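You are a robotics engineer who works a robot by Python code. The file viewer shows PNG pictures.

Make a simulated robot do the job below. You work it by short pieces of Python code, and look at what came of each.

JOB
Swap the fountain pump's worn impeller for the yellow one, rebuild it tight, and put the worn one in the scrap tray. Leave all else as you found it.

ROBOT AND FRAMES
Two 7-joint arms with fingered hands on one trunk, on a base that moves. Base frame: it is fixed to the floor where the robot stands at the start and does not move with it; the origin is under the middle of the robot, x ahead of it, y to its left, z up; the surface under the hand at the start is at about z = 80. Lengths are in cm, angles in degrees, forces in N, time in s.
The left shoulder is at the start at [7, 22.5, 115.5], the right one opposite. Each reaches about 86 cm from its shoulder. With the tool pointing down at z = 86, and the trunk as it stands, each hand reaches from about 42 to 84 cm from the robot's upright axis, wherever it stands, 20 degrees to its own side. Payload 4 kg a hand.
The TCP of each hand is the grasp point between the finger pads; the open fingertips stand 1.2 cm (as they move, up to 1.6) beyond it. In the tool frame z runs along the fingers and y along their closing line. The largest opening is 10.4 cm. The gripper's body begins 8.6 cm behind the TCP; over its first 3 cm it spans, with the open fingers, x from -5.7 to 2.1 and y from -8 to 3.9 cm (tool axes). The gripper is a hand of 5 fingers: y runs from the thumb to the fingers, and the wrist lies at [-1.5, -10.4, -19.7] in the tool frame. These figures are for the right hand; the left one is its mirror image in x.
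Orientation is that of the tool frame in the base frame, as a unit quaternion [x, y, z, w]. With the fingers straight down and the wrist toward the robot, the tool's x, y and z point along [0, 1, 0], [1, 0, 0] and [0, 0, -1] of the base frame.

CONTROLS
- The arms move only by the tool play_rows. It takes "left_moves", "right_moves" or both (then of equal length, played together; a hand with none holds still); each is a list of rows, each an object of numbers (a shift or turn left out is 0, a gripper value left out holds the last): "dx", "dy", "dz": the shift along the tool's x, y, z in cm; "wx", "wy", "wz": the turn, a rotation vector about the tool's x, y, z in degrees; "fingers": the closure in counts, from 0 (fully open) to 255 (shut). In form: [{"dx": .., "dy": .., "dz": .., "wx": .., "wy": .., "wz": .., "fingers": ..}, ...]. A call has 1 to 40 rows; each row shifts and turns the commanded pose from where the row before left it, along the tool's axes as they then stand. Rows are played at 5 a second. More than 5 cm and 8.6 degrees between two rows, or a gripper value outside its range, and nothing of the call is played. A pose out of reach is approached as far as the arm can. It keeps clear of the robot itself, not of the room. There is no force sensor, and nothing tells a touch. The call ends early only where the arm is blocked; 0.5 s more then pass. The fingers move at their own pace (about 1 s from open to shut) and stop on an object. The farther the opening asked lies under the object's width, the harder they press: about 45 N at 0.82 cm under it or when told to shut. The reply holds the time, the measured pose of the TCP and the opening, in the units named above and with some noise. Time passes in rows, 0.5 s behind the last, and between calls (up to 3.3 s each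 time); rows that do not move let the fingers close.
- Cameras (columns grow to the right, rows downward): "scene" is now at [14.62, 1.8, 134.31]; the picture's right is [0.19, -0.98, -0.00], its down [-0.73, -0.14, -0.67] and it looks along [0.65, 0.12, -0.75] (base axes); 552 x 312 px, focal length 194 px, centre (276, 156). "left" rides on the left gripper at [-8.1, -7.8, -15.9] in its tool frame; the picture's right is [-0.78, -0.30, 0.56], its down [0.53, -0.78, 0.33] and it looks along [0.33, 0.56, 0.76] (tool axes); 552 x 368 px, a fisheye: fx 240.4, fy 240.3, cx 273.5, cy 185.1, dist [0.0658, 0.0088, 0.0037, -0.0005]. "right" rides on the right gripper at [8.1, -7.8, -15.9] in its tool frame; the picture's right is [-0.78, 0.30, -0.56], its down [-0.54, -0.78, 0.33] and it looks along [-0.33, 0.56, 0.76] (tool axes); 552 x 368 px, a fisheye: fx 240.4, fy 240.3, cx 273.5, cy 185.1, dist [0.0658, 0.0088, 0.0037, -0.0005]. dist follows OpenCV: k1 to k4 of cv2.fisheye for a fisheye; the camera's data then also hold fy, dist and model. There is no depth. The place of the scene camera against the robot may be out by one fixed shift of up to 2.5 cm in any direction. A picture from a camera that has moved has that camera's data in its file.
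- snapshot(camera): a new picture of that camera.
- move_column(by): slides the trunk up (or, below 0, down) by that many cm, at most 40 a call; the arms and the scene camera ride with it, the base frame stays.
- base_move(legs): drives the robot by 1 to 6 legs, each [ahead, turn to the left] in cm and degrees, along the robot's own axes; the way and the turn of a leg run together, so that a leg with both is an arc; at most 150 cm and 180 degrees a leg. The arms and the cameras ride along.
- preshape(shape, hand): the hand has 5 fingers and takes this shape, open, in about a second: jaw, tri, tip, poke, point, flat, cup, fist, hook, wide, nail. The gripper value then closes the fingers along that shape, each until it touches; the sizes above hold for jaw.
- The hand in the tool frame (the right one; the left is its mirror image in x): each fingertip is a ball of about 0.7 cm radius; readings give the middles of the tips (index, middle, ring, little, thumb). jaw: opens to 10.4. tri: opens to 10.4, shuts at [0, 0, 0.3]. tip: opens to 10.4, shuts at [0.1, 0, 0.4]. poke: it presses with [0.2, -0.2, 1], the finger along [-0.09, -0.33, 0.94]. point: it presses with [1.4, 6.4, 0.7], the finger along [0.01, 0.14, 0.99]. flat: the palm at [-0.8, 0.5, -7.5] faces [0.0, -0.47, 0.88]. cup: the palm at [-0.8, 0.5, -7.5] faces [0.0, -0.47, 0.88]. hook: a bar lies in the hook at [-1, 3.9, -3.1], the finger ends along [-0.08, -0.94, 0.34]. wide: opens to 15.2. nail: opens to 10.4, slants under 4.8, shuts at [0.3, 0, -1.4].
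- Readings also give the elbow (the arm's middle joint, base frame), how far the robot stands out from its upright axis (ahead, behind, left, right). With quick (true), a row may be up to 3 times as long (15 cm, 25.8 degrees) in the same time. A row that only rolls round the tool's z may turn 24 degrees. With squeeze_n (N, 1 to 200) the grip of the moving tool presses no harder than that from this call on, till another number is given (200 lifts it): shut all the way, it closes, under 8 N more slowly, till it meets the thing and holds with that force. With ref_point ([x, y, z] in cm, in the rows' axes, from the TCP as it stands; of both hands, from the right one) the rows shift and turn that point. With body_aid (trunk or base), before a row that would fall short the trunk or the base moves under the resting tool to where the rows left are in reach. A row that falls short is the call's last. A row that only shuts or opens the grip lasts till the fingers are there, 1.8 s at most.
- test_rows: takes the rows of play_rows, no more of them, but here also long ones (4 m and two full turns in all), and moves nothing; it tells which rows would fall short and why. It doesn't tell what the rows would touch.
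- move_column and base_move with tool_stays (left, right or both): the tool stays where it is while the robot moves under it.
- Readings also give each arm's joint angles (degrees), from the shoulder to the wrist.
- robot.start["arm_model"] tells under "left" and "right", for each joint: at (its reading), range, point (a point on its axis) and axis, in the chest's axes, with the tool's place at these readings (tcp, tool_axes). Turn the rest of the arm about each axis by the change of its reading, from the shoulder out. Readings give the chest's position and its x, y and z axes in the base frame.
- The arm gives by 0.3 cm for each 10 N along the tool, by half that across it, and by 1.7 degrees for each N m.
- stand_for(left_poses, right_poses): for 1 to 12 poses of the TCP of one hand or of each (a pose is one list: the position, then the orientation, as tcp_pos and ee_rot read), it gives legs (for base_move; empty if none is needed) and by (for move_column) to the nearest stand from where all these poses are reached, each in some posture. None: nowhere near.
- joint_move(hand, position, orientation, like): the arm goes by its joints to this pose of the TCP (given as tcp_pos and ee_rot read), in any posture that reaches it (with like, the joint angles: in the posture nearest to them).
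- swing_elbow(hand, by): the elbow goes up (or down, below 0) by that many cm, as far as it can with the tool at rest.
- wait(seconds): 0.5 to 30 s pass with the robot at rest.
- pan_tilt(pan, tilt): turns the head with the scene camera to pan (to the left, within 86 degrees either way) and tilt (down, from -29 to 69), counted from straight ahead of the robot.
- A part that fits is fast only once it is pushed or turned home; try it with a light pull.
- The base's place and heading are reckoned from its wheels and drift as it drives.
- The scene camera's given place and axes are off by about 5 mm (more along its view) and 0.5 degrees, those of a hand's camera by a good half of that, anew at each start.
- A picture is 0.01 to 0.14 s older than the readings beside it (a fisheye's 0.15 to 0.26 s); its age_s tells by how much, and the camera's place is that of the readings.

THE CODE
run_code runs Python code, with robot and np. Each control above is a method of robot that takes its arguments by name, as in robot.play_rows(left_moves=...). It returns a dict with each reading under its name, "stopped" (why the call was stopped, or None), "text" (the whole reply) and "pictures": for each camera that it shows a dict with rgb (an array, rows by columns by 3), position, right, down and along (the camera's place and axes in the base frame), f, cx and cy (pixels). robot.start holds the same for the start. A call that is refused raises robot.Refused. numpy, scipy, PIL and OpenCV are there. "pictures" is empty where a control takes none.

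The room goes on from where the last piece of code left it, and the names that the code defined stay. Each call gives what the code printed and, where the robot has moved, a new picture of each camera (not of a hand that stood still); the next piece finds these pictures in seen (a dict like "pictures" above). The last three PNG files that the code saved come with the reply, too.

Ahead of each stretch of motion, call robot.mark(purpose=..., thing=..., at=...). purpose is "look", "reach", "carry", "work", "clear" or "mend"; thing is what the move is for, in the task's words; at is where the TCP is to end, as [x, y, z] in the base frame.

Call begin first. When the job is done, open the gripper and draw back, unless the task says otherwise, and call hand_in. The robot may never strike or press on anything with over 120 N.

Request:
begin()

```text
The code runs in /workdir/runs/start0.
time: 0.0
left_tcp_pos: [57.39, 12.26, 108.92]
left_ee_rot: [0.707, 0.707, 0.0, 0.0]
left_gripper_width: 10.35
left_shape: jaw
left_fingertips: [[-0.63, 5.77, 0.28], [1.15, 5.84, 0.37], [2.73, 6.0, -0.04], [4.21, 5.69, -1.87], [0.04, -5.87, 0.16]]
left_joint angles: [75.3, 26.1, -45.5, 103.2, 46.8, -110.1, 50.4]
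left_elbow: [36.53, 35.79, 109.3]
right_tcp_pos: [54.84, -26.68, 104.35]
right_ee_rot: [0.708, 0.707, 0.0, 0.001]
right_gripper_width: 10.37
right_shape: jaw
right_fingertips: [[0.51, 5.79, 0.27], [-1.17, 5.87, 0.36], [-2.84, 5.89, -0.03], [-4.25, 5.73, -1.95], [0.04, -5.9, 0.23]]
right_joint angles: [70.0, 55.6, -48.2, 112.7, -119.8, 92.3, -135.0]
right_elbow: [25.85, -49.03, 110.0]
trunk travel left (down, up): [-65.0, 29.0]
robot x, y, heading: [-0.03, -0.23, 0.0]
stands out: [65.0, 27.0, 43.4, 56.9]
chest position: [0.11, -0.05, 115.48]
chest axes: [[1.0, 0.0, -0.0002], [0.0, 1.0, 0.0001], [0.0002, -0.0001, 1.0]]
head pan, tilt: [10.8, 48.2]
at 0 s; pictures: scene, right, left
```

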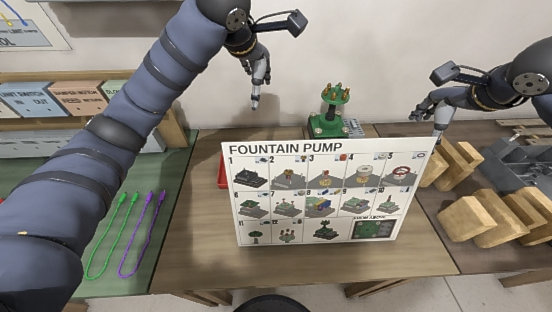

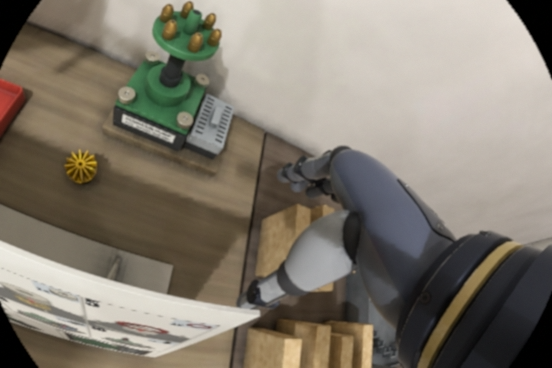

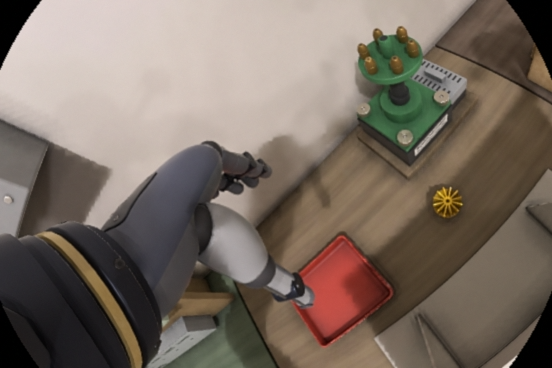

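```python
from PIL import Image
import cv2, json
S=robot.start
print(S.keys())
print(S['text'] if 'text' in S else '')
for k,v in S['pictures'].items():
    print(k,{a:(b if a!='rgb' else b.shape) for a,b in v.items()})
print(S['arm_model'])
def crop(p,box,s,name):
    im=Image.fromarray(p['rgb'] if isinstance(p,dict) else p).crop(box)
    im=im.resize((int(im.width*s),int(im.height*s)),Image.LANCZOS); im.save(name)
crop(S['pictures']['scene'],(215,130,445,255),6,'a.png')
crop(S['pictures']['right'],(50,0,260,200),5,'b.png')
crop(S['pictures']['left'],(330,15,500,230),5,'c.png')
```

```text
dict_keys(['stopped', 'text', 'time', 'left_tcp_pos', 'left_ee_rot', 'left_gripper_width', 'left_shape', 'left_fingertips', 'left_joint angles', 'left_elbow', 'right_tcp_pos', 'right_ee_rot', 'right_gripper_width', 'right_shape', 'right_fingertips', 'right_joint angles', 'right_elbow', 'trunk travel left (down, up)', 'robot x, y, heading', 'stands out', 'chest position', 'chest axes', 'head pan, tilt', 'pictures', 'arm_model'])
time: 0.0
left_tcp_pos: [57.39, 12.26, 108.92]
left_ee_rot: [0.707, 0.707, 0.0, 0.0]
left_gripper_width: 10.35
left_shape: jaw
left_fingertips: [[-0.63, 5.77, 0.28], [1.15, 5.84, 0.37], [2.73, 6.0, -0.04], [4.21, 5.69, -1.87], [0.04, -5.87, 0.16]]
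left_joint angles: [75.3, 26.1, -45.5, 103.2, 46.8, -110.1, 50.4]
left_elbow: [36.53, 35.79, 109.3]
right_tcp_pos: [54.84, -26.68, 104.35]
right_ee_rot: [0.708, 0.707, 0.0, 0.001]
right_gripper_width: 10.37
right_shape: jaw
right_fingertips: [[0.51, 5.79, 0.27], [-1.17, 5.87, 0.36], [-2.84, 5.89, -0.03], [-4.25, 5.73, -1.95], [0.04, -5.9, 0.23]]
right_joint angles: [70.0, 55.6, -48.2, 112.7, -119.8, 92.3, -135.0]
right_elbow: [25.85, -49.03, 110.0]
trunk travel left (down, up): [-65.0, 29.0]
robot x, y, heading: [-0.03, -0.23, 0.0]
stands out: [65.0, 27.0, 43.4, 56.9]
chest position: [0.11, -0.05, 115.48]
chest axes: [[1.0, 0.0, -0.0002], [0.0, 1.0, 0.0001], [0.0002, -0.0001, 1.0]]
head pan, tilt: [10.8, 48.2]
scene {'position': array([ 14.62,   1.8 , 134.31]), 'right': array([ 1.870e-01, -9.824e-01, -1.000e-04]), 'down': array([-0.7326, -0.1394, -0.6662]), 'along': array([ 0.6544,  0.1247, -0.7458]), 'f': 194.0, 'cx': 276.0, 'cy': 156.0, 'age_s': 0.074, 'rgb': (312, 552, 3)}
right {'position': array([ 47.  , -18.63, 120.25]), 'right': array([ 0.2976, -0.7757,  0.5566]), 'down': array([-0.7765, -0.5357, -0.3315]), 'along': array([ 0.5553, -0.3336, -0.7617]), 'f': 240.4, 'cx': 273.5, 'cy': 185.1, 'fy': 240.3, 'dist': array([ 0.0658,  0.0088,  0.0037, -0.0005]), 'model': 'fisheye', 'age_s': 0.183, 'rgb': (368, 552, 3)}
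left {'position': array([ 49.59,   4.33, 124.94]), 'right': array([-0.2967, -0.7757, -0.5571]), 'down': array([-0.7762,  0.5356, -0.3325]), 'along': array([ 0.5563,  0.3338, -0.7611]), 'f': 240.4, 'cx': 273.5, 'cy': 185.1, 'fy': 240.3, 'dist': array([ 0.0658,  0.0088,  0.0037, -0.0005]), 'model': 'fisheye', 'age_s': 0.196, 'rgb': (368, 552, 3)}
{'left': {'at': [75.3, 26.1, -45.52, 103.15, 46.76, -110.08, 50.44], 'range': [[-66.0, 170.0], [-23.0, 147.0], [-147.0, 147.0], [2.0, 144.0], [-164.0, 164.0], [-115.0, 115.0], [-172.0, 172.0]], 'point': [[6.98, 15.51, 0.01], [6.98, 22.51, 0.01], [15.58, 26.86, -2.25], [36.61, 35.75, -6.31], [41.21, 29.13, -0.19], [46.92, 13.87, 13.18], [50.23, 13.87, 8.79]], 'axis': [[0.0, -1.0, 0.0001], [0.2536, 0.0001, 0.9673], [-0.8686, -0.44, 0.2277], [0.1173, -0.6292, -0.7683], [-0.2711, 0.724, -0.6343], [-0.6156, -0.637, -0.464], [-0.6019, 0.0, 0.7986]], 'slides': [False, False, False, False, False, False, False], 'tcp': [57.37, 12.37, -6.54], 'tool_axes': [[0.0, 1.0, 0.0], [1.0, 0.0, 0.0001], [0.0001, 0.0, -1.0]]}, 'right': {'at': [69.96, 55.63, -48.24, 112.67, -119.77, 92.3, -135.01], 'range': [[-66.0, 170.0], [-23.0, 147.0], [-147.0, 147.0], [2.0, 144.0], [-164.0, 164.0], [-115.0, 115.0], [-172.0, 172.0]], 'point': [[6.98, -15.49, 0.01], [6.98, -22.49, 0.01], [12.23, -30.66, -1.9], [26.09, -48.89, -5.54], [33.05, -43.08, -1.04], [44.43, -28.18, 8.6], [47.74, -28.18, 4.21]], 'axis': [[0.0, -1.0, 0.0001], [-0.3424, -0.0001, -0.9395], [0.5304, -0.8254, -0.1932], [-0.2611, -0.3759, 0.8891], [0.5398, 0.7067, 0.4573], [-0.565, 0.7069, -0.4255], [0.6019, 0.0003, -0.7986]], 'slides': [False, False, False, False, False, False, False], 'tcp': [54.87, -26.67, -11.12], 'tool_axes': [[-0.0006, 1.0, 0.0], [1.0, 0.0006, 0.0001], [0.0001, 0.0, -1.0]]}}
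at 0 s; pictures: a.png, b.png, c.png
```

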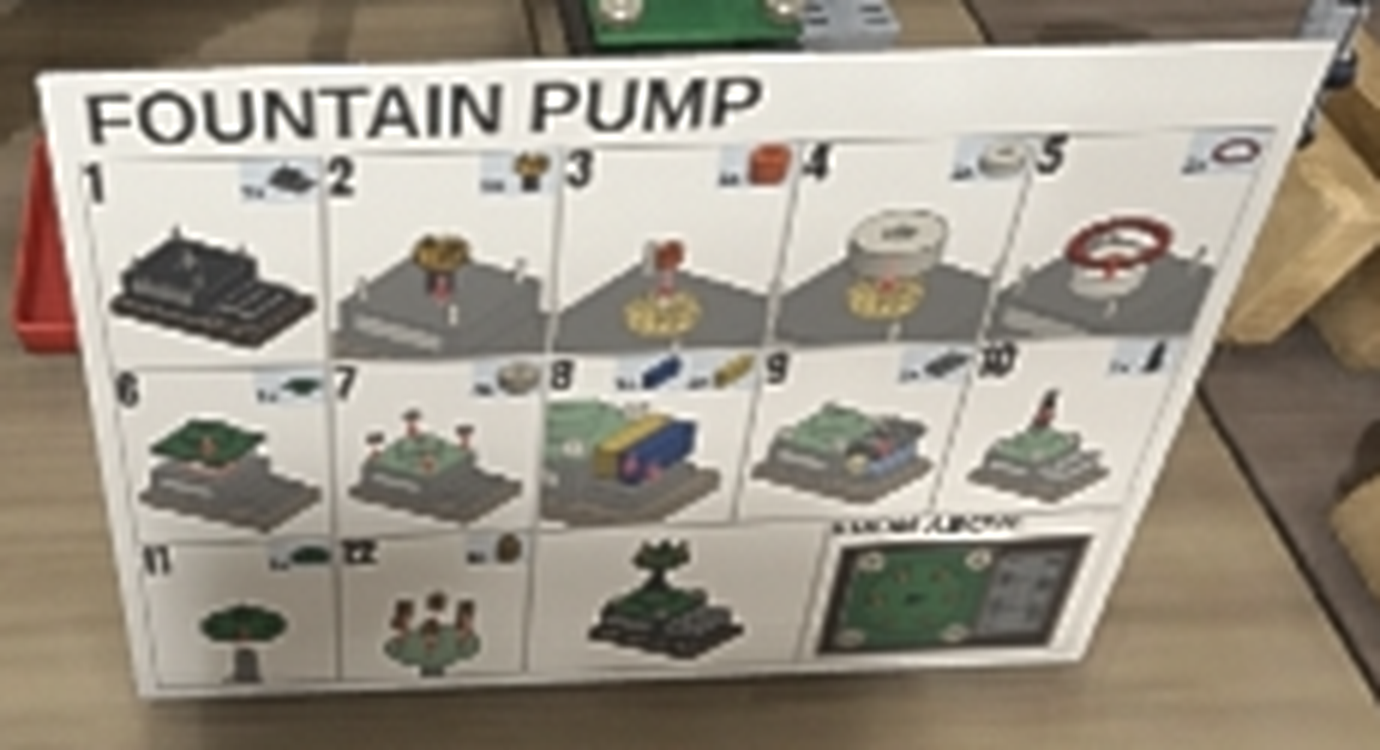

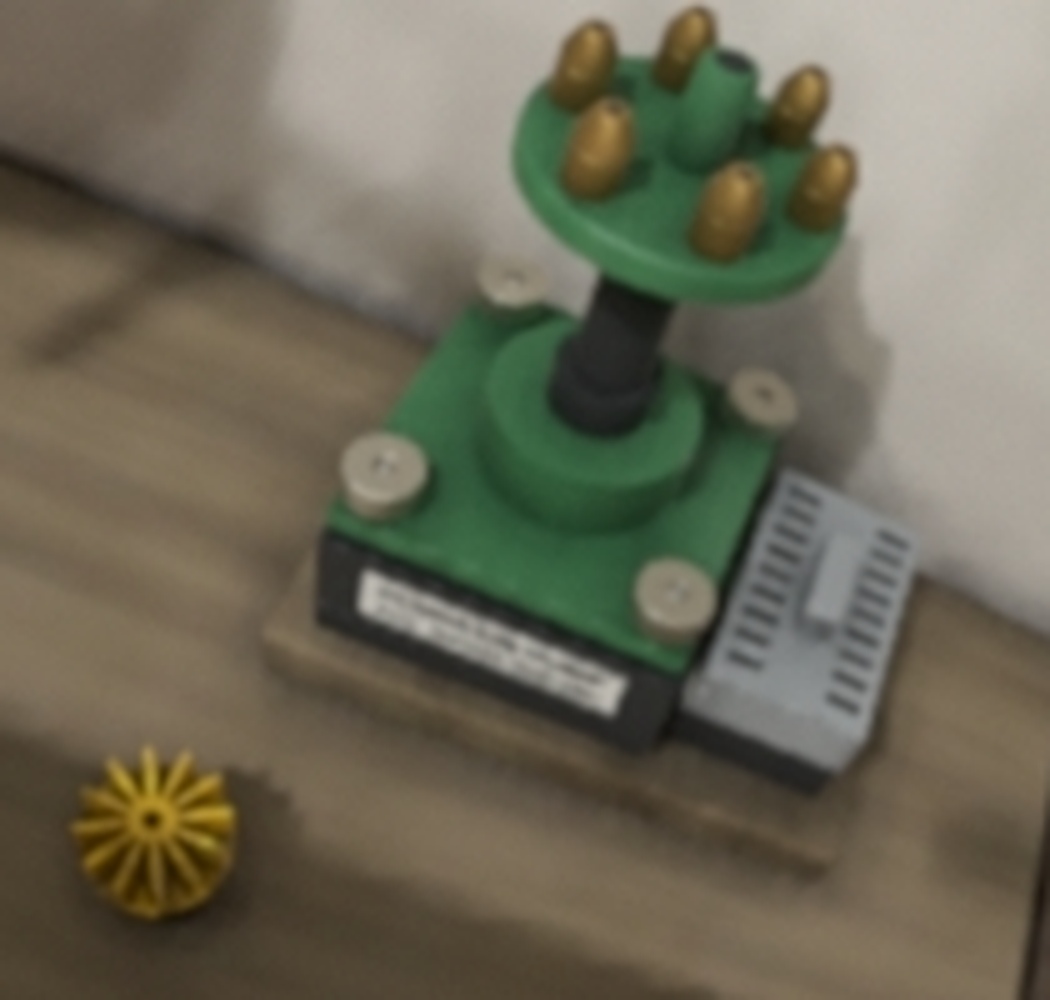

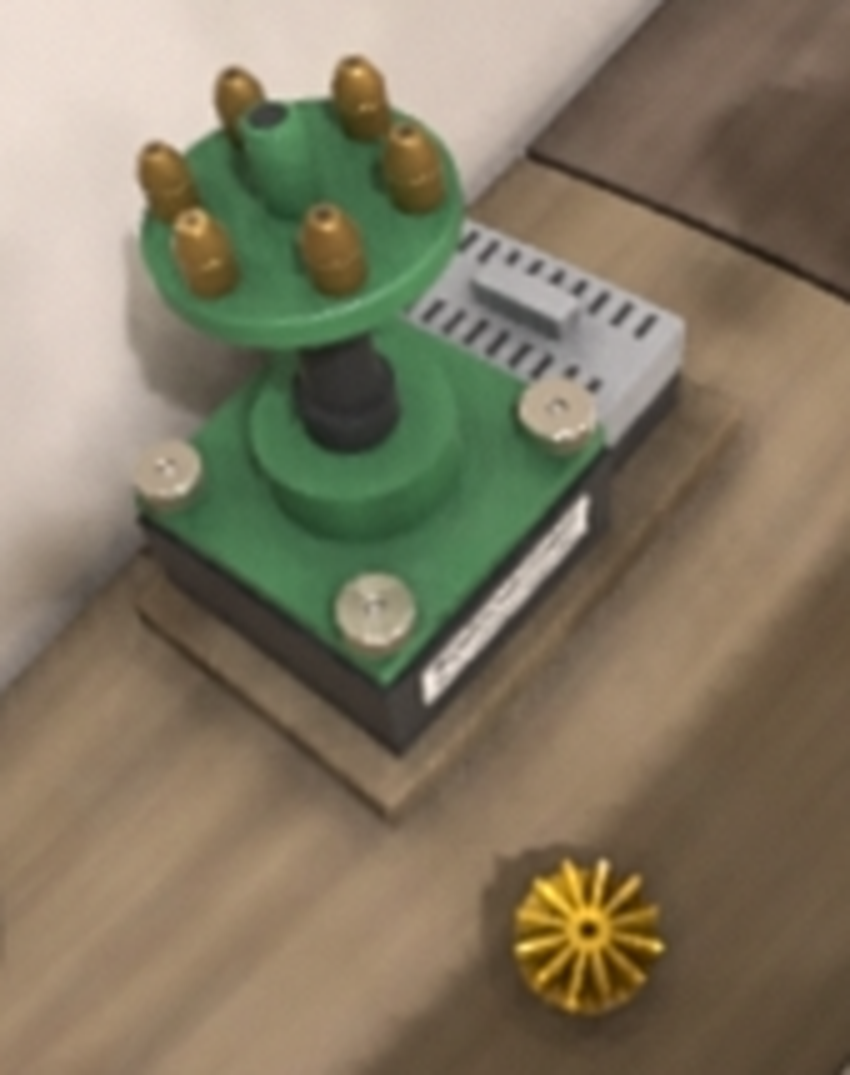

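```python
def snap(cam,n=1):
    ps=[robot.snapshot(camera=cam)['pictures'][cam] for _ in range(n)]
    p=dict(ps[-1]); p['rgb']=np.clip(np.mean([q['rgb'].astype(float) for q in ps],0)+.5,0,255).astype(np.uint8)
    for k in ('position','right','down','along'): p[k]=np.mean([q[k] for q in ps],0)
    return p
P0={c:snap(c,8) for c in ('scene','left','right')}
def sharp(a,s=1.0,k=1.0):
    a=a.astype(float); return np.clip(a+k*(a-cv2.GaussianBlur(a,(0,0),s)),0,255).astype(np.uint8)
crop(P0['scene'],(220,148,340,205),11,'a.png')
crop(P0['scene'],(325,140,440,200),11,'b.png')
crop(P0['scene'],(225,185,420,250),7,'c.png')
print(robot.snapshot(camera='scene')['text'])
```

```text
taken
at 0 s; pictures: a.png, b.png, c.png
```

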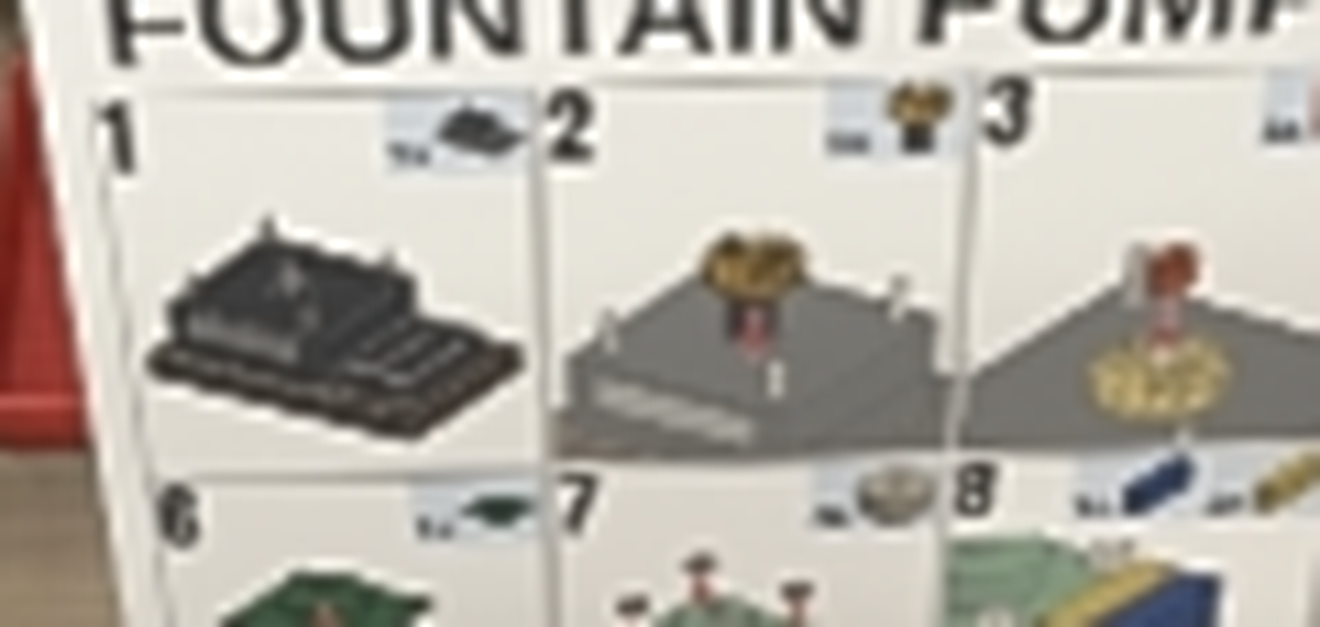

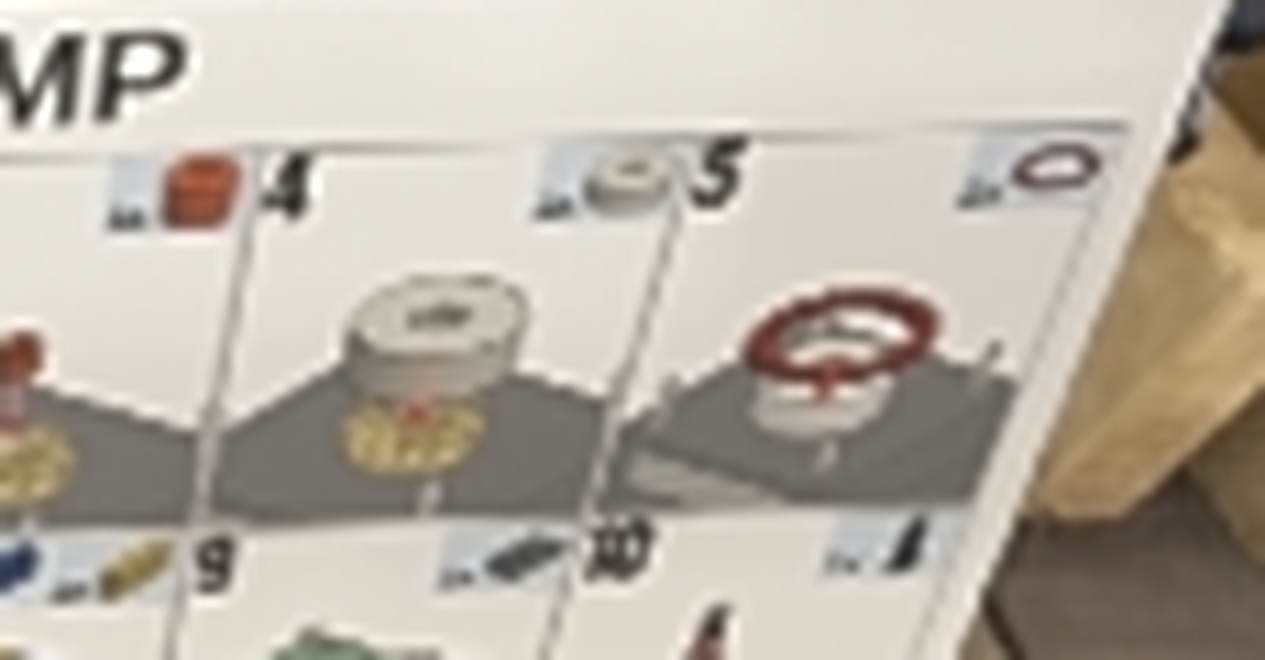

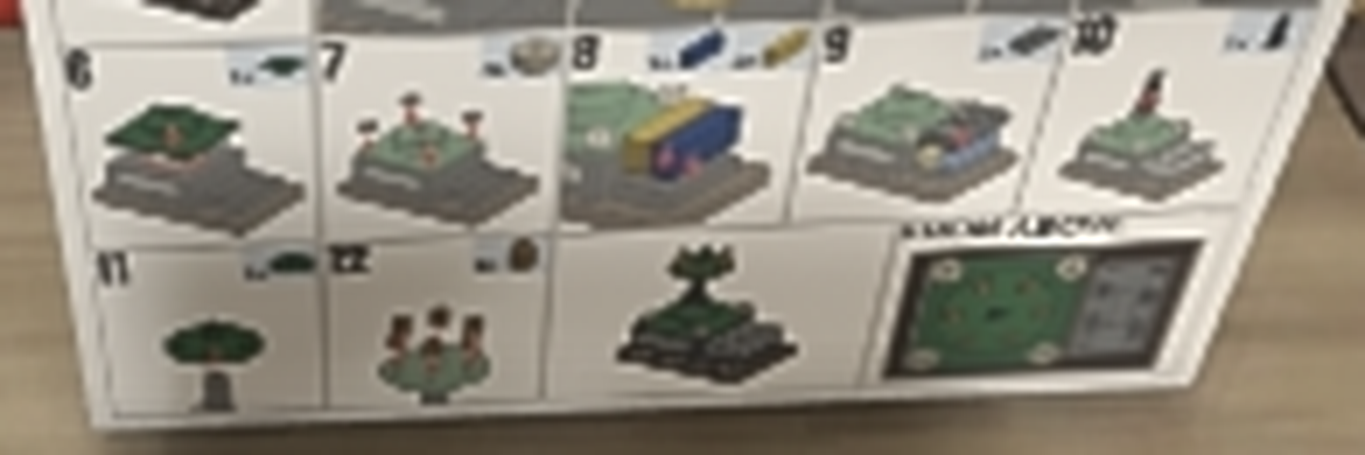

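```python
from scipy.spatial.transform import Rotation as Rot
from scipy.optimize import least_squares
np.set_printoptions(precision=2,suppress=True,linewidth=160)
def ray(p,u,v):
    if p.get('model')=='fisheye':
        x=(u-p['cx'])/p['f']; y=(v-p['cy'])/p['fy']; td=np.hypot(x,y); th=td; k=p['dist']
        for _ in range(20):
            f=th*(1+k[0]*th**2+k[1]*th**4+k[2]*th**6+k[3]*th**8)-td
            th-=f/(1+3*k[0]*th**2+5*k[1]*th**4+7*k[2]*th**6+9*k[3]*th**8)
        s=np.sin(th)/max(td,1e-9); d=np.array([x*s,y*s,np.cos(th)])
    else:
        d=np.array([(u-p['cx'])/p['f'],(v-p['cy'])/p['f'],1.])
    d=d[0]*p['right']+d[1]*p['down']+d[2]*p['along']
    return np.array(p['position'],float),d/np.linalg.norm(d)
def proj(p,X):
    X=np.atleast_2d(X)-p['position']; x=X@p['right']; y=X@p['down']; z=X@p['along']
    if p.get('model')=='fisheye':
        r=np.hypot(x,y); th=np.arctan2(r,z); k=p['dist']
        td=th*(1+k[0]*th**2+k[1]*th**4+k[2]*th**6+k[3]*th**8)
        return np.c_[p['cx']+p['f']*td*x/r,p['cy']+p['fy']*td*y/r]
    return np.c_[p['cx']+p['f']*x/z,p['cy']+p['f']*y/z]
def tri(*obs):
    A=np.zeros((3,3));b=np.zeros(3);R=[]
    for p,u,v in obs:
        o,d=ray(p,u,v);M=np.eye(3)-np.outer(d,d);A+=M;b+=M@o;R.append((o,M))
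    X=np.linalg.solve(A,b); return X,np.array([np.linalg.norm(M@(X-o)) for o,M in R])
def onz(p,u,v,z):
    o,d=ray(p,u,v); return o+d*(z-o[2])/d[2]
R0,L0,C0=P0['right'],P0['left'],P0['scene']
r=lambda x,y:(R0,50+x/5-.5,y/5-.5)
l=lambda x,y:(L0,330+x/5-.5,15+y/5-.5)
pts={'nutFL':(r(384,462),l(375,605)),'nutFR':(r(675,592),l(558,406)),'nutBL':(r(513,279),l(167,468)),
'top':(r(735,62),l(266,115)),'imp':(r(152,820),l(588,930)),'plateFL':(r(264,630),l(392,812)),'plateFR':(r(828,858),l(737,410)),
'coverFL':(r(328,520),l(385,680)),'coverFR':(r(685,668),l(604,435)),'houseFLbot':(r(318,620),l(400,752)),'filterFR':(r(838,765),l(683,322)),
'nozA':(r(617,104),l(322,211)),'nozB':(r(745,172),l(406,130)),'nozC':(r(600,26),l(192,218))}
for k,v in pts.items(): print(k,*tri(*v))
crop(P0['left'],(0,0,552,368),2.5,'a.png');crop(P0['right'],(0,0,552,368),2.5,'b.png');crop(P0['scene'],(0,0,552,312),2.5,'c.png')
```

```text
nutFL [68.7  -4.44 89.21] [0.29 0.29]
nutFR [ 71.12 -14.04  88.92] [0.29 0.29]
nutBL [78.34 -2.11 88.97] [0.32 0.32]
top [ 74.73  -8.06 103.28] [0.19 0.19]
imp [57.43 -4.75 83.68] [0.35 0.35]
plateFL [65.78 -2.1  80.78] [0.2 0.2]
plateFR [ 71.23 -23.69  80.56] [0.36 0.36]
coverFL [67.31 -3.59 86.99] [0.34 0.34]
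coverFR [ 70.47 -15.57  86.67] [0.28 0.28]
houseFLbot [67.16 -3.54 81.4 ] [0.37 0.37]
filterFR [ 72.45 -21.83  85.31] [0.92 0.92]
nozA [ 71.33  -7.07 102.64] [0.18 0.18]
nozB [ 72.09 -10.44 102.57] [0.18 0.18]
nozC [ 73.81  -4.7  102.57] [0.22 0.22]
at 0 s; pictures: a.png, b.png, c.png
```

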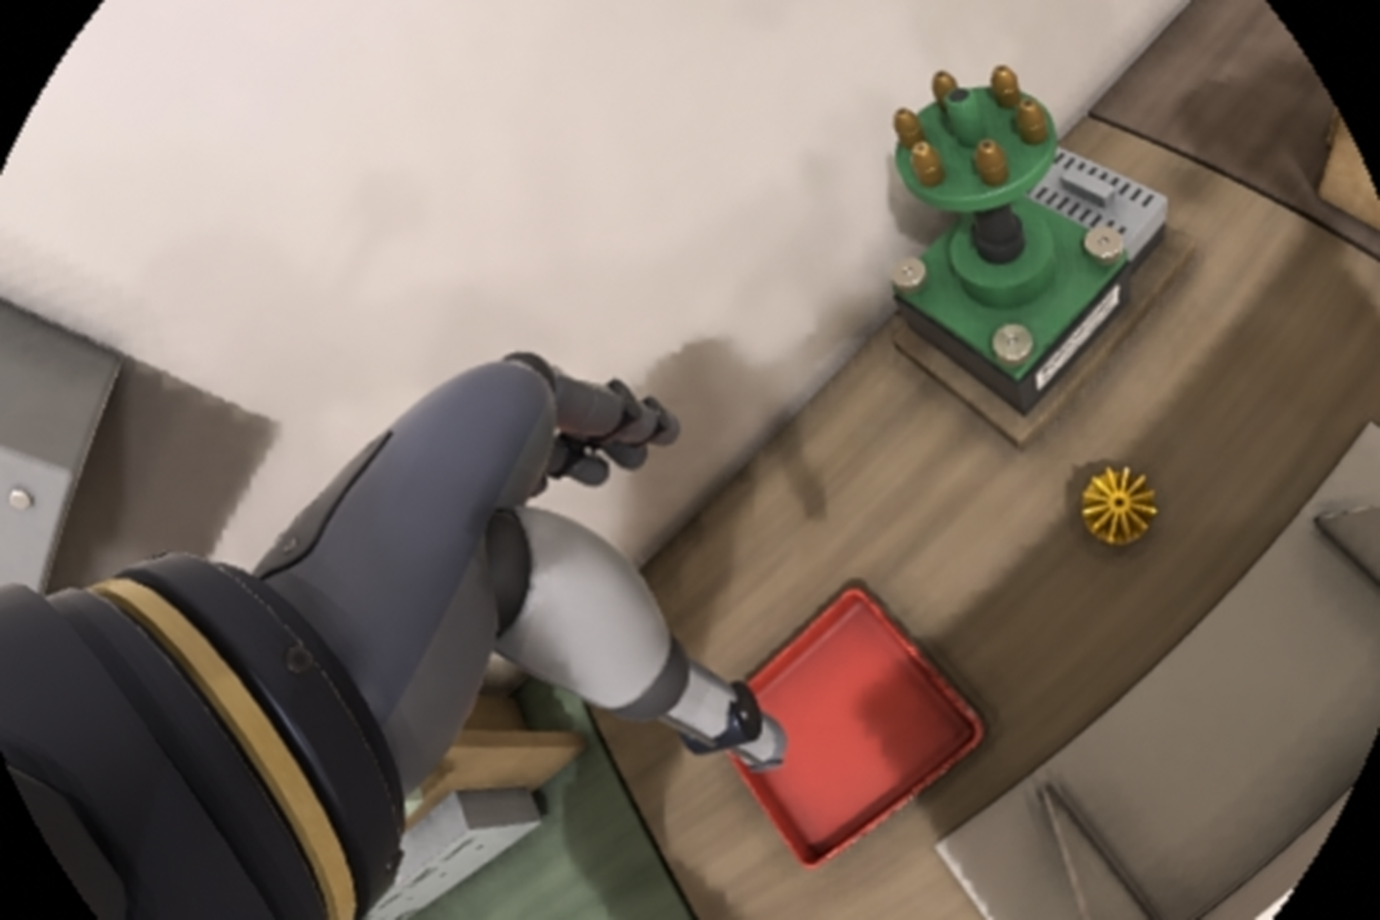

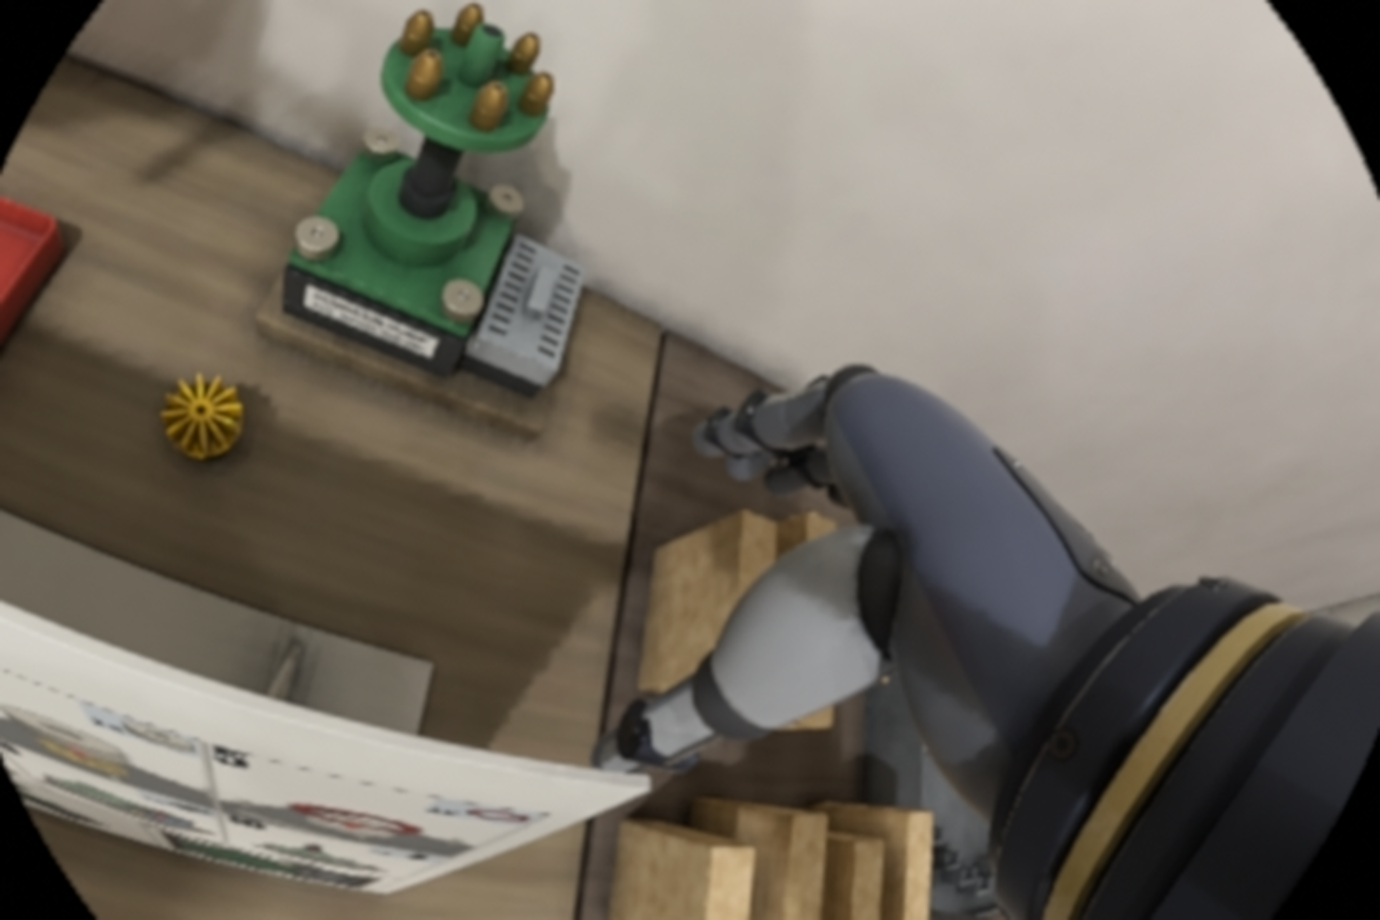

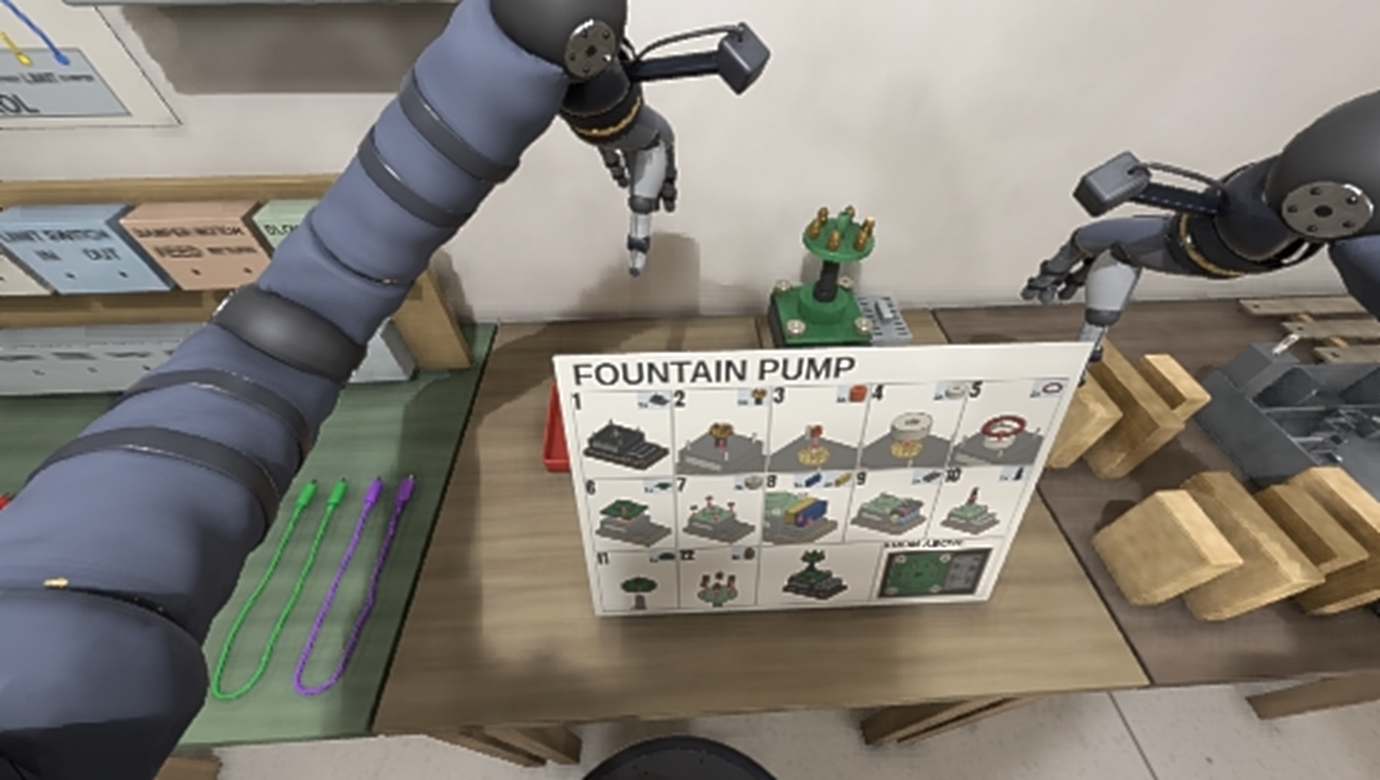

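```python
f=lambda P,x,y:(P,x/2.5-.5,y/2.5-.5)
print('board TR',*tri(f(C0,1092,343),f(R0,650,780)))
print('board BR',*tri(f(C0,990,600),f(R0,385,893)))
for n,(x,y) in dict(BL=(597,615),BR=(990,600),tabFL=(375,733),tabFR=(1148,686),tabBL=(497,323),tabBR=(932,310)).items(): print(n,onz(*f(C0,x,y),80))
X=tri(f(C0,1092,343),f(R0,650,780))[0]
print('TL',onz(*f(C0,553,356),X[2]))
print('top scene',*tri(f(C0,848,222),l(266,115)))
print('nutFL',*tri(f(C0,796,328),l(375,605),r(384,462)))
for n,(x,y) in dict(t1=(855,588),t2=(983,730),t3=(812,866)).items(): print(n,onz(*f(L0,x,y),82))
print('tray corner',*tri(f(L0,855,590),f(R0,55,222)))
for n,(x,y) in dict(wall1=(640,570),wall2=(890,318),wall3=(1090,115),foot1=(935,845),foot2=(1372,422)).items(): print(n,onz(*f(L0,x,y),80))
for n,(x,y) in dict(wall1=(70,58),wall2=(665,335),foot1=(433,662),foot2=(0,512),edge=(580,900)).items(): print(n,onz(*f(R0,x,y),80))
print('tabBR',*tri(f(L0,1090,115),f(R0,665,335)))
```

```text
board TR [ 48.31 -24.74 108.55] [0.79 0.79]
board BR [ 38.12 -27.18  80.45] [0.77 0.77]
BL [29.06 14.76 80.  ]
BR [ 38.51 -26.62  80.  ]
tabFL [15.35 31.61 80.  ]
tabFR [ 32.8  -39.98  80.  ]
tabBL [71.48 46.6  80.  ]
tabBR [ 89.11 -27.28  80.  ]
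TL [ 38.79  17.12 108.55]
top scene [ 74.25  -7.46 103.32] [0.66 0.66]
nutFL [69.03 -3.9  88.81] [0.93 0.71 0.43]
t1 [62.7  13.88 82.  ]
t2 [49.58 10.09 82.  ]
t3 [45.35 25.1  82.  ]
tray corner [62.38 14.09 81.46] [0.34 0.34]
wall1 [75.02 32.5  80.  ]
wall2 [82.85  0.2  80.  ]
wall3 [ 89.2  -28.41  80.  ]
foot1 [43.6  16.72 80.  ]
foot2 [ 52.76 -24.25  80.  ]
wall1 [74.76 29.11 80.  ]
wall2 [ 87.58 -29.48  80.  ]
foot1 [ 52.09 -24.77  80.  ]
foot2 [45.69  3.   80.  ]
edge [ 41.17 -40.56  80.  ]
tabBR [ 91.6  -30.56  76.62] [0.44 0.44]
at 0 s; pictures: none, as the robot has not moved
```

```python
TH=np.radians(13.5); U=np.array([np.cos(TH),np.sin(TH),0]); V=np.array([-np.sin(TH),np.cos(TH),0]); Z=np.array([0,0,1.])
TF=np.c_[U,V,Z]
def W(u,v,z): return TF@np.array([u,v,z],float)
def T(X): return np.asarray(X)@TF
def rect(p,o,a,b,na,nb,s):
    A,B=np.meshgrid(np.arange(na)/s,np.arange(nb)/s)
    X=o+A.reshape(-1,1)*a+B.reshape(-1,1)*b
    q=proj(p,X).astype(np.float32).reshape(nb,na,2)
    return cv2.remap(p['rgb'],q[...,0],q[...,1],cv2.INTER_CUBIC)
def st(a):
    a=cv2.cvtColor(a,cv2.COLOR_RGB2GRAY).astype(float); lo,hi=np.percentile(a[a>100],[3,99]); return np.clip((a-lo)/(hi-lo)*255,0,255).astype(np.uint8)
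ims=[st(rect(p,W(81,25,115),-V,-Z,800,380,10)) for p in (L0,R0,C0)]
Image.fromarray(np.vstack(ims)).save('a.png')
ims=[rect(p,W(85,30,80),-V,-U,800,450,10) for p in (L0,R0)]
Image.fromarray(np.vstack(ims)).save('b.png')
for k,v in pts.items(): print(k,T(tri(*v)[0]))
```

```text
nutFL [ 65.77 -20.35  89.21]
nutFR [ 65.88 -30.25  88.92]
nutBL [ 75.69 -20.35  88.97]
top [ 70.78 -25.28 103.28]
imp [ 54.74 -18.03  83.68]
plateFL [ 63.47 -17.4   80.78]
plateFR [ 63.73 -39.66  80.56]
coverFL [ 64.61 -19.21  86.99]
coverFR [ 64.89 -31.59  86.67]
houseFLbot [ 64.48 -19.12  81.4 ]
filterFR [ 65.35 -38.14  85.31]
nozA [ 67.71 -23.52 102.64]
nozB [ 67.66 -26.98 102.57]
nozC [ 70.68 -21.8  102.57]
at 0 s; pictures: a.png, b.png
```

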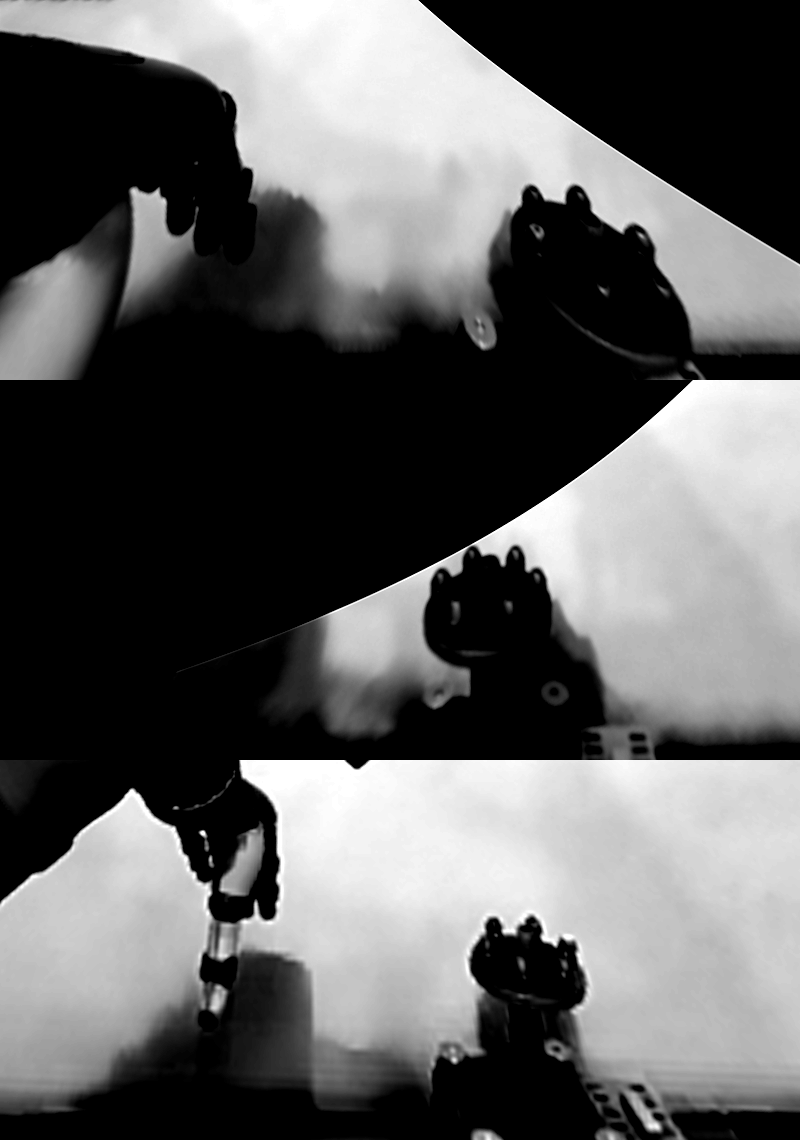

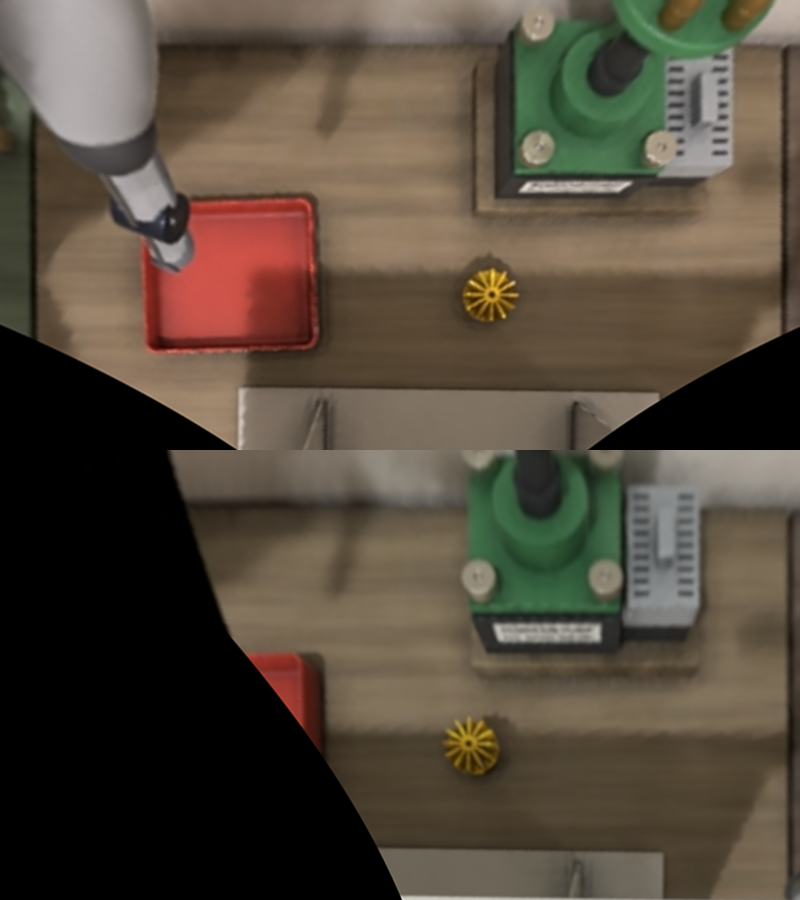

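```python
AM=S['arm_model']['right']
AX=np.array(AM['axis']);PT=np.array(AM['point']);Q0=np.array(AM['at']);RNG=np.array(AM['range'])
TCP0=np.array(AM['tcp']);RT0=np.array(AM['tool_axes']).T
AX/=np.linalg.norm(AX,axis=1)[:,None]
def fk(q):
    R=np.eye(3);t=np.zeros(3);P=[]
    for i in range(7):
        P.append(R@PT[i]+t)
        Ri=Rot.from_rotvec(AX[i]*np.radians(q[i]-Q0[i])).as_matrix()
        t=R@(PT[i]-Ri@PT[i])+t;R=R@Ri
    return R@TCP0+t,R@RT0,np.array(P)
def Rz(a): return Rot.from_euler('z',a,degrees=True).as_matrix()
RD=np.array([[0,1,0],[1,0,0],[0,0,-1.]])
def ori(yaw,lx=0,ly=0):
    # yaw in the table frame; lx: the hand's body leans toward tool +x; ly: toward tool -y
    return TF@Rz(yaw)@RD@Rot.from_rotvec(np.radians([-ly,-lx,0])).as_matrix()
WR=np.array([-1.5,-10.4,-19.7])
def swivel(P):
    s,e,w=P[1],P[3],P[5];n=(w-s)/np.linalg.norm(w-s);o=e-s-n*((e-s)@n)
    h=np.cross(n,Z);h/=np.linalg.norm(h);up=np.cross(h,n)
    return np.degrees(np.arctan2(o@up,o@h))
def ik(p,R,chest,head,sw,q0=None):
    Rc=Rz(head);pc=Rc.T@(p-chest);Rt=Rc.T@R
    def res(q):
        a,B,P=fk(q)
        return np.r_[a-pc,Rot.from_matrix(B@Rt.T).as_rotvec()*20,(swivel(P)-sw)*.02]
    s=least_squares(res,np.clip(Q0 if q0 is None else q0,RNG[:,0]+.1,RNG[:,1]-.1),bounds=(RNG[:,0],RNG[:,1]),max_nfev=60)
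    P=fk(s.x)[2]@Rc.T+chest
    return s.x,np.linalg.norm(s.fun[:6]),P
BT=np.array([[38.8,17.1,108.6],[48.3,-24.7,108.6]])
def segd(a,b,c,d):
    A=a+np.linspace(0,1,40)[:,None]*(b-a);C=c+np.linspace(0,1,60)[:,None]*(d-c)
    return np.linalg.norm(A[:,None]-C[None],axis=2).min()
def clear(P): return min(segd(P[1],P[3],*BT),segd(P[3],P[5],*BT))
print(swivel(fk(Q0)[2]),T(ori(0,20,10)@np.array([0,0,-1])))
tests={'head':((70.8,-25.3,99.5),(90,0,0)),'FL-45':((65.8,-20.3,88.5),(-45,0,0)),'FL100':((65.8,-20.3,88.5),(100,0,0)),'FR0':((65.8,-30.3,88.5),(0,0,0)),
'BL-20':((75.7,-20.3,88.5),(-20,15,5)),'BL100':((75.7,-20.3,88.5),(100,15,5)),'BR100':((75.7,-30.3,88.5),(100,15,5)),'BR-20':((75.7,-30.3,88.5),(-20,15,5)),'imp110':((54.7,-18,82.5),(110,0,0)),'imp-90':((54.7,-18,82.5),(-90,0,0)),'core0':((70.8,-25.3,88),(0,0,0)),'core90':((70.8,-25.3,88),(90,0,0)),'tray':((60,4,84),(90,0,0)),'park':((70,-4,81),(45,0,0))}
for h,t in ((45,20),(55,20),(55,28)):
    print('heading',h,'trunk',t)
    for k,(p,o) in tests.items():
        q,e,P=ik(W(*p),ori(*o),np.array([0,0,115.5+t]),h,-20)
        print(f'  {k:7s} err {e:.1f} reach {np.linalg.norm(P[5]-P[1]):.0f} clear {clear(P):.1f} elbow',T(P[3]).round(0),q.round(0))
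```

```text
-24.25736583820098 [-0.17  0.34  0.92]
heading 45 trunk 20
  head    err 2.0 reach 58 clear 27.5 elbow [ 46. -32. 140.] [ -66.  120.   -0.   59. -164.  -56. -124.]
  FL-45   err 0.0 reach 48 clear 5.0 elbow [ 36. -35. 116.] [  10.   54.  -27.   90. -164.   82.  -81.]
  FL100   err 1.6 reach 62 clear 18.3 elbow [ 47. -28. 128.] [  73.   54. -147.   39. -164.  -65. -133.]
  FR0     err 0.0 reach 49 clear 3.0 elbow [ 26. -40. 115.] [ -21.   50.   15.   87. -143.   45. -153.]
  BL-20   err 0.0 reach 56 clear 8.9 elbow [ 42. -30. 118.] [  34.   51.  -50.   66. -164.   66. -108.]
  BL100   err 1.1 reach 64 clear 13.5 elbow [ 46. -24. 121.] [  57.   45. -127.    8. -164.  -72. -139.]
  BR100   err 3.3 reach 64 clear 12.8 elbow [ 45. -28. 121.] [  53.   51. -147.    6. -141.  -75. -145.]
  BR-20   err 0.0 reach 56 clear 7.7 elbow [ 39. -34. 118.] [  20.   56.  -32.   65. -164.   58. -117.]
  imp110  err 2.0 reach 56 clear 12.8 elbow [ 46. -31. 129.] [  72.   60. -147.   66. -164.  -45. -151.]
  imp-90  err 0.0 reach 49 clear 0.9 elbow [ 36. -31. 113.] [  14.   46.  -40.   87. -153.  104.  -33.]
  core0   err 0.0 reach 52 clear 4.3 elbow [ 32. -38. 116.] [  -3.   53.   -3.   78. -146.   45. -146.]
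  core90  err 0.3 reach 64 clear 13.7 elbow [ 46. -26. 122.] [  57.   48. -135.    9. -164.  -76. -123.]
  tray    err 0.1 reach 55 clear 16.2 elbow [ 50. -20. 129.] [  80.   40. -142.   70. -164.  -20. -117.]
  park    err 0.6 reach 57 clear 11.1 elbow [ 45. -27. 121.] [  50.   51.  -92.   61. -106.   12. -172.]
heading 55 trunk 20
  head    err 0.1 reach 59 clear 27.5 elbow [ 48. -29. 138.] [ -65.  108.   -6.   51. -164.  -66. -126.]
  FL-45   err 0.0 reach 46 clear 5.5 elbow [ 36. -35. 117.] [ -16.   55.   -1.   95. -164.   80.  -81.]
  FL100   err 3.9 reach 54 clear 21.3 elbow [ 48. -30. 137.] [ -66.  106.   -4.   73. -164.  -42. -141.]
  FR0     err 0.5 reach 49 clear 12.0 elbow [ 39. -40. 134.] [  94.   99. -147.   89. -164.   18.  -80.]
  BL-20   err 0.0 reach 54 clear 9.5 elbow [ 42. -30. 119.] [  10.   60.  -27.   74. -164.   66. -106.]
  BL100   err 0.4 reach 64 clear 14.3 elbow [ 48. -23. 121.] [  46.   57. -114.    9. -164.  -75. -141.]
  BR100   err 2.9 reach 64 clear 13.9 elbow [ 46. -27. 122.] [  37.   63. -107.    8. -164.  -76. -147.]
  BR-20   err 0.0 reach 55 clear 7.9 elbow [ 39. -34. 118.] [  -7.   59.   -3.   70. -164.   57. -118.]
  imp110  err 1.0 reach 54 clear 14.2 elbow [ 48. -29. 130.] [  70.   73. -147.   71. -164.  -44. -154.]
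  imp-90  err 0.0 reach 47 clear 0.5 elbow [ 35. -31. 113.] [  -7.   47.  -16.   93. -157.  104.  -34.]
  core0   err 0.0 reach 51 clear 4.1 elbow [ 32. -36. 115.] [ -24.   49.   22.   82. -144.   44. -151.]
  core90  err 0.1 reach 64 clear 17.1 elbow [ 48. -26. 125.] [  51.   64. -127.   22. -164.  -71. -128.]
  tray    err 0.1 reach 52 clear 17.0 elbow [ 52. -20. 130.] [  78.   56. -139.   78. -164.  -17. -122.]
  park    err 0.4 reach 55 clear 11.4 elbow [ 46. -28. 121.] [  29.   62.  -67.   68. -111.   13. -172.]
heading 55 trunk 28
  head    err 3.8 reach 57 clear 28.7 elbow [ 47. -31. 145.] [ -66.  104.   -3.   62. -164.  -48. -133.]
  FL-45   err 0.1 reach 51 clear 10.0 elbow [ 38. -32. 124.] [  -5.   56.  -23.   81. -164.   68.  -70.]
  FL100   err 0.1 reach 63 clear 19.6 elbow [ 48. -24. 130.] [  47.   59. -126.   29. -164.  -64. -137.]
  FR0     err 0.0 reach 54 clear 5.3 elbow [ 27. -35. 121.] [ -28.   39.   25.   74. -141.   33. -164.]
  BL-20   err 0.1 reach 58 clear 14.2 elbow [ 44. -26. 125.] [  21.   54.  -48.   56. -164.   54.  -97.]
  BL100   err 3.1 reach 64 clear 16.8 elbow [ 46. -22. 126.] [  38.   51. -106.    8. -164.  -65. -147.]
  BR100   err 5.6 reach 64 clear 16.5 elbow [ 45. -26. 126.] [  34.   55. -146.    7. -119.  -68. -154.]
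  BR-20   err 0.1 reach 59 clear 13.3 elbow [ 41. -30. 125.] [   8.   57.  -30.   52. -164.   44. -106.]
  imp110  err 0.1 reach 59 clear 14.2 elbow [ 47. -26. 131.] [  44.   62. -125.   53. -164.  -47. -153.]
  imp-90  err 0.0 reach 53 clear 3.0 elbow [ 35. -27. 118.] [  -1.   41.  -24.   75. -161.   92.  -35.]
  core0   err 0.0 reach 56 clear 7.4 elbow [ 33. -33. 121.] [ -15.   45.   11.   66. -146.   33. -154.]
  core90  err 2.3 reach 64 clear 16.2 elbow [ 45. -24. 125.] [  37.   52. -147.    6. -131.  -71. -131.]
  tray    err 0.1 reach 58 clear 16.4 elbow [ 50. -18. 130.] [  58.   49. -124.   59. -164.  -22. -126.]
  park    err 0.2 reach 61 clear 13.8 elbow [ 47. -20. 125.] [  39.   49.  -95.   43. -164.   -8. -106.]
at 0 s; pictures: none, as the robot has not moved
```

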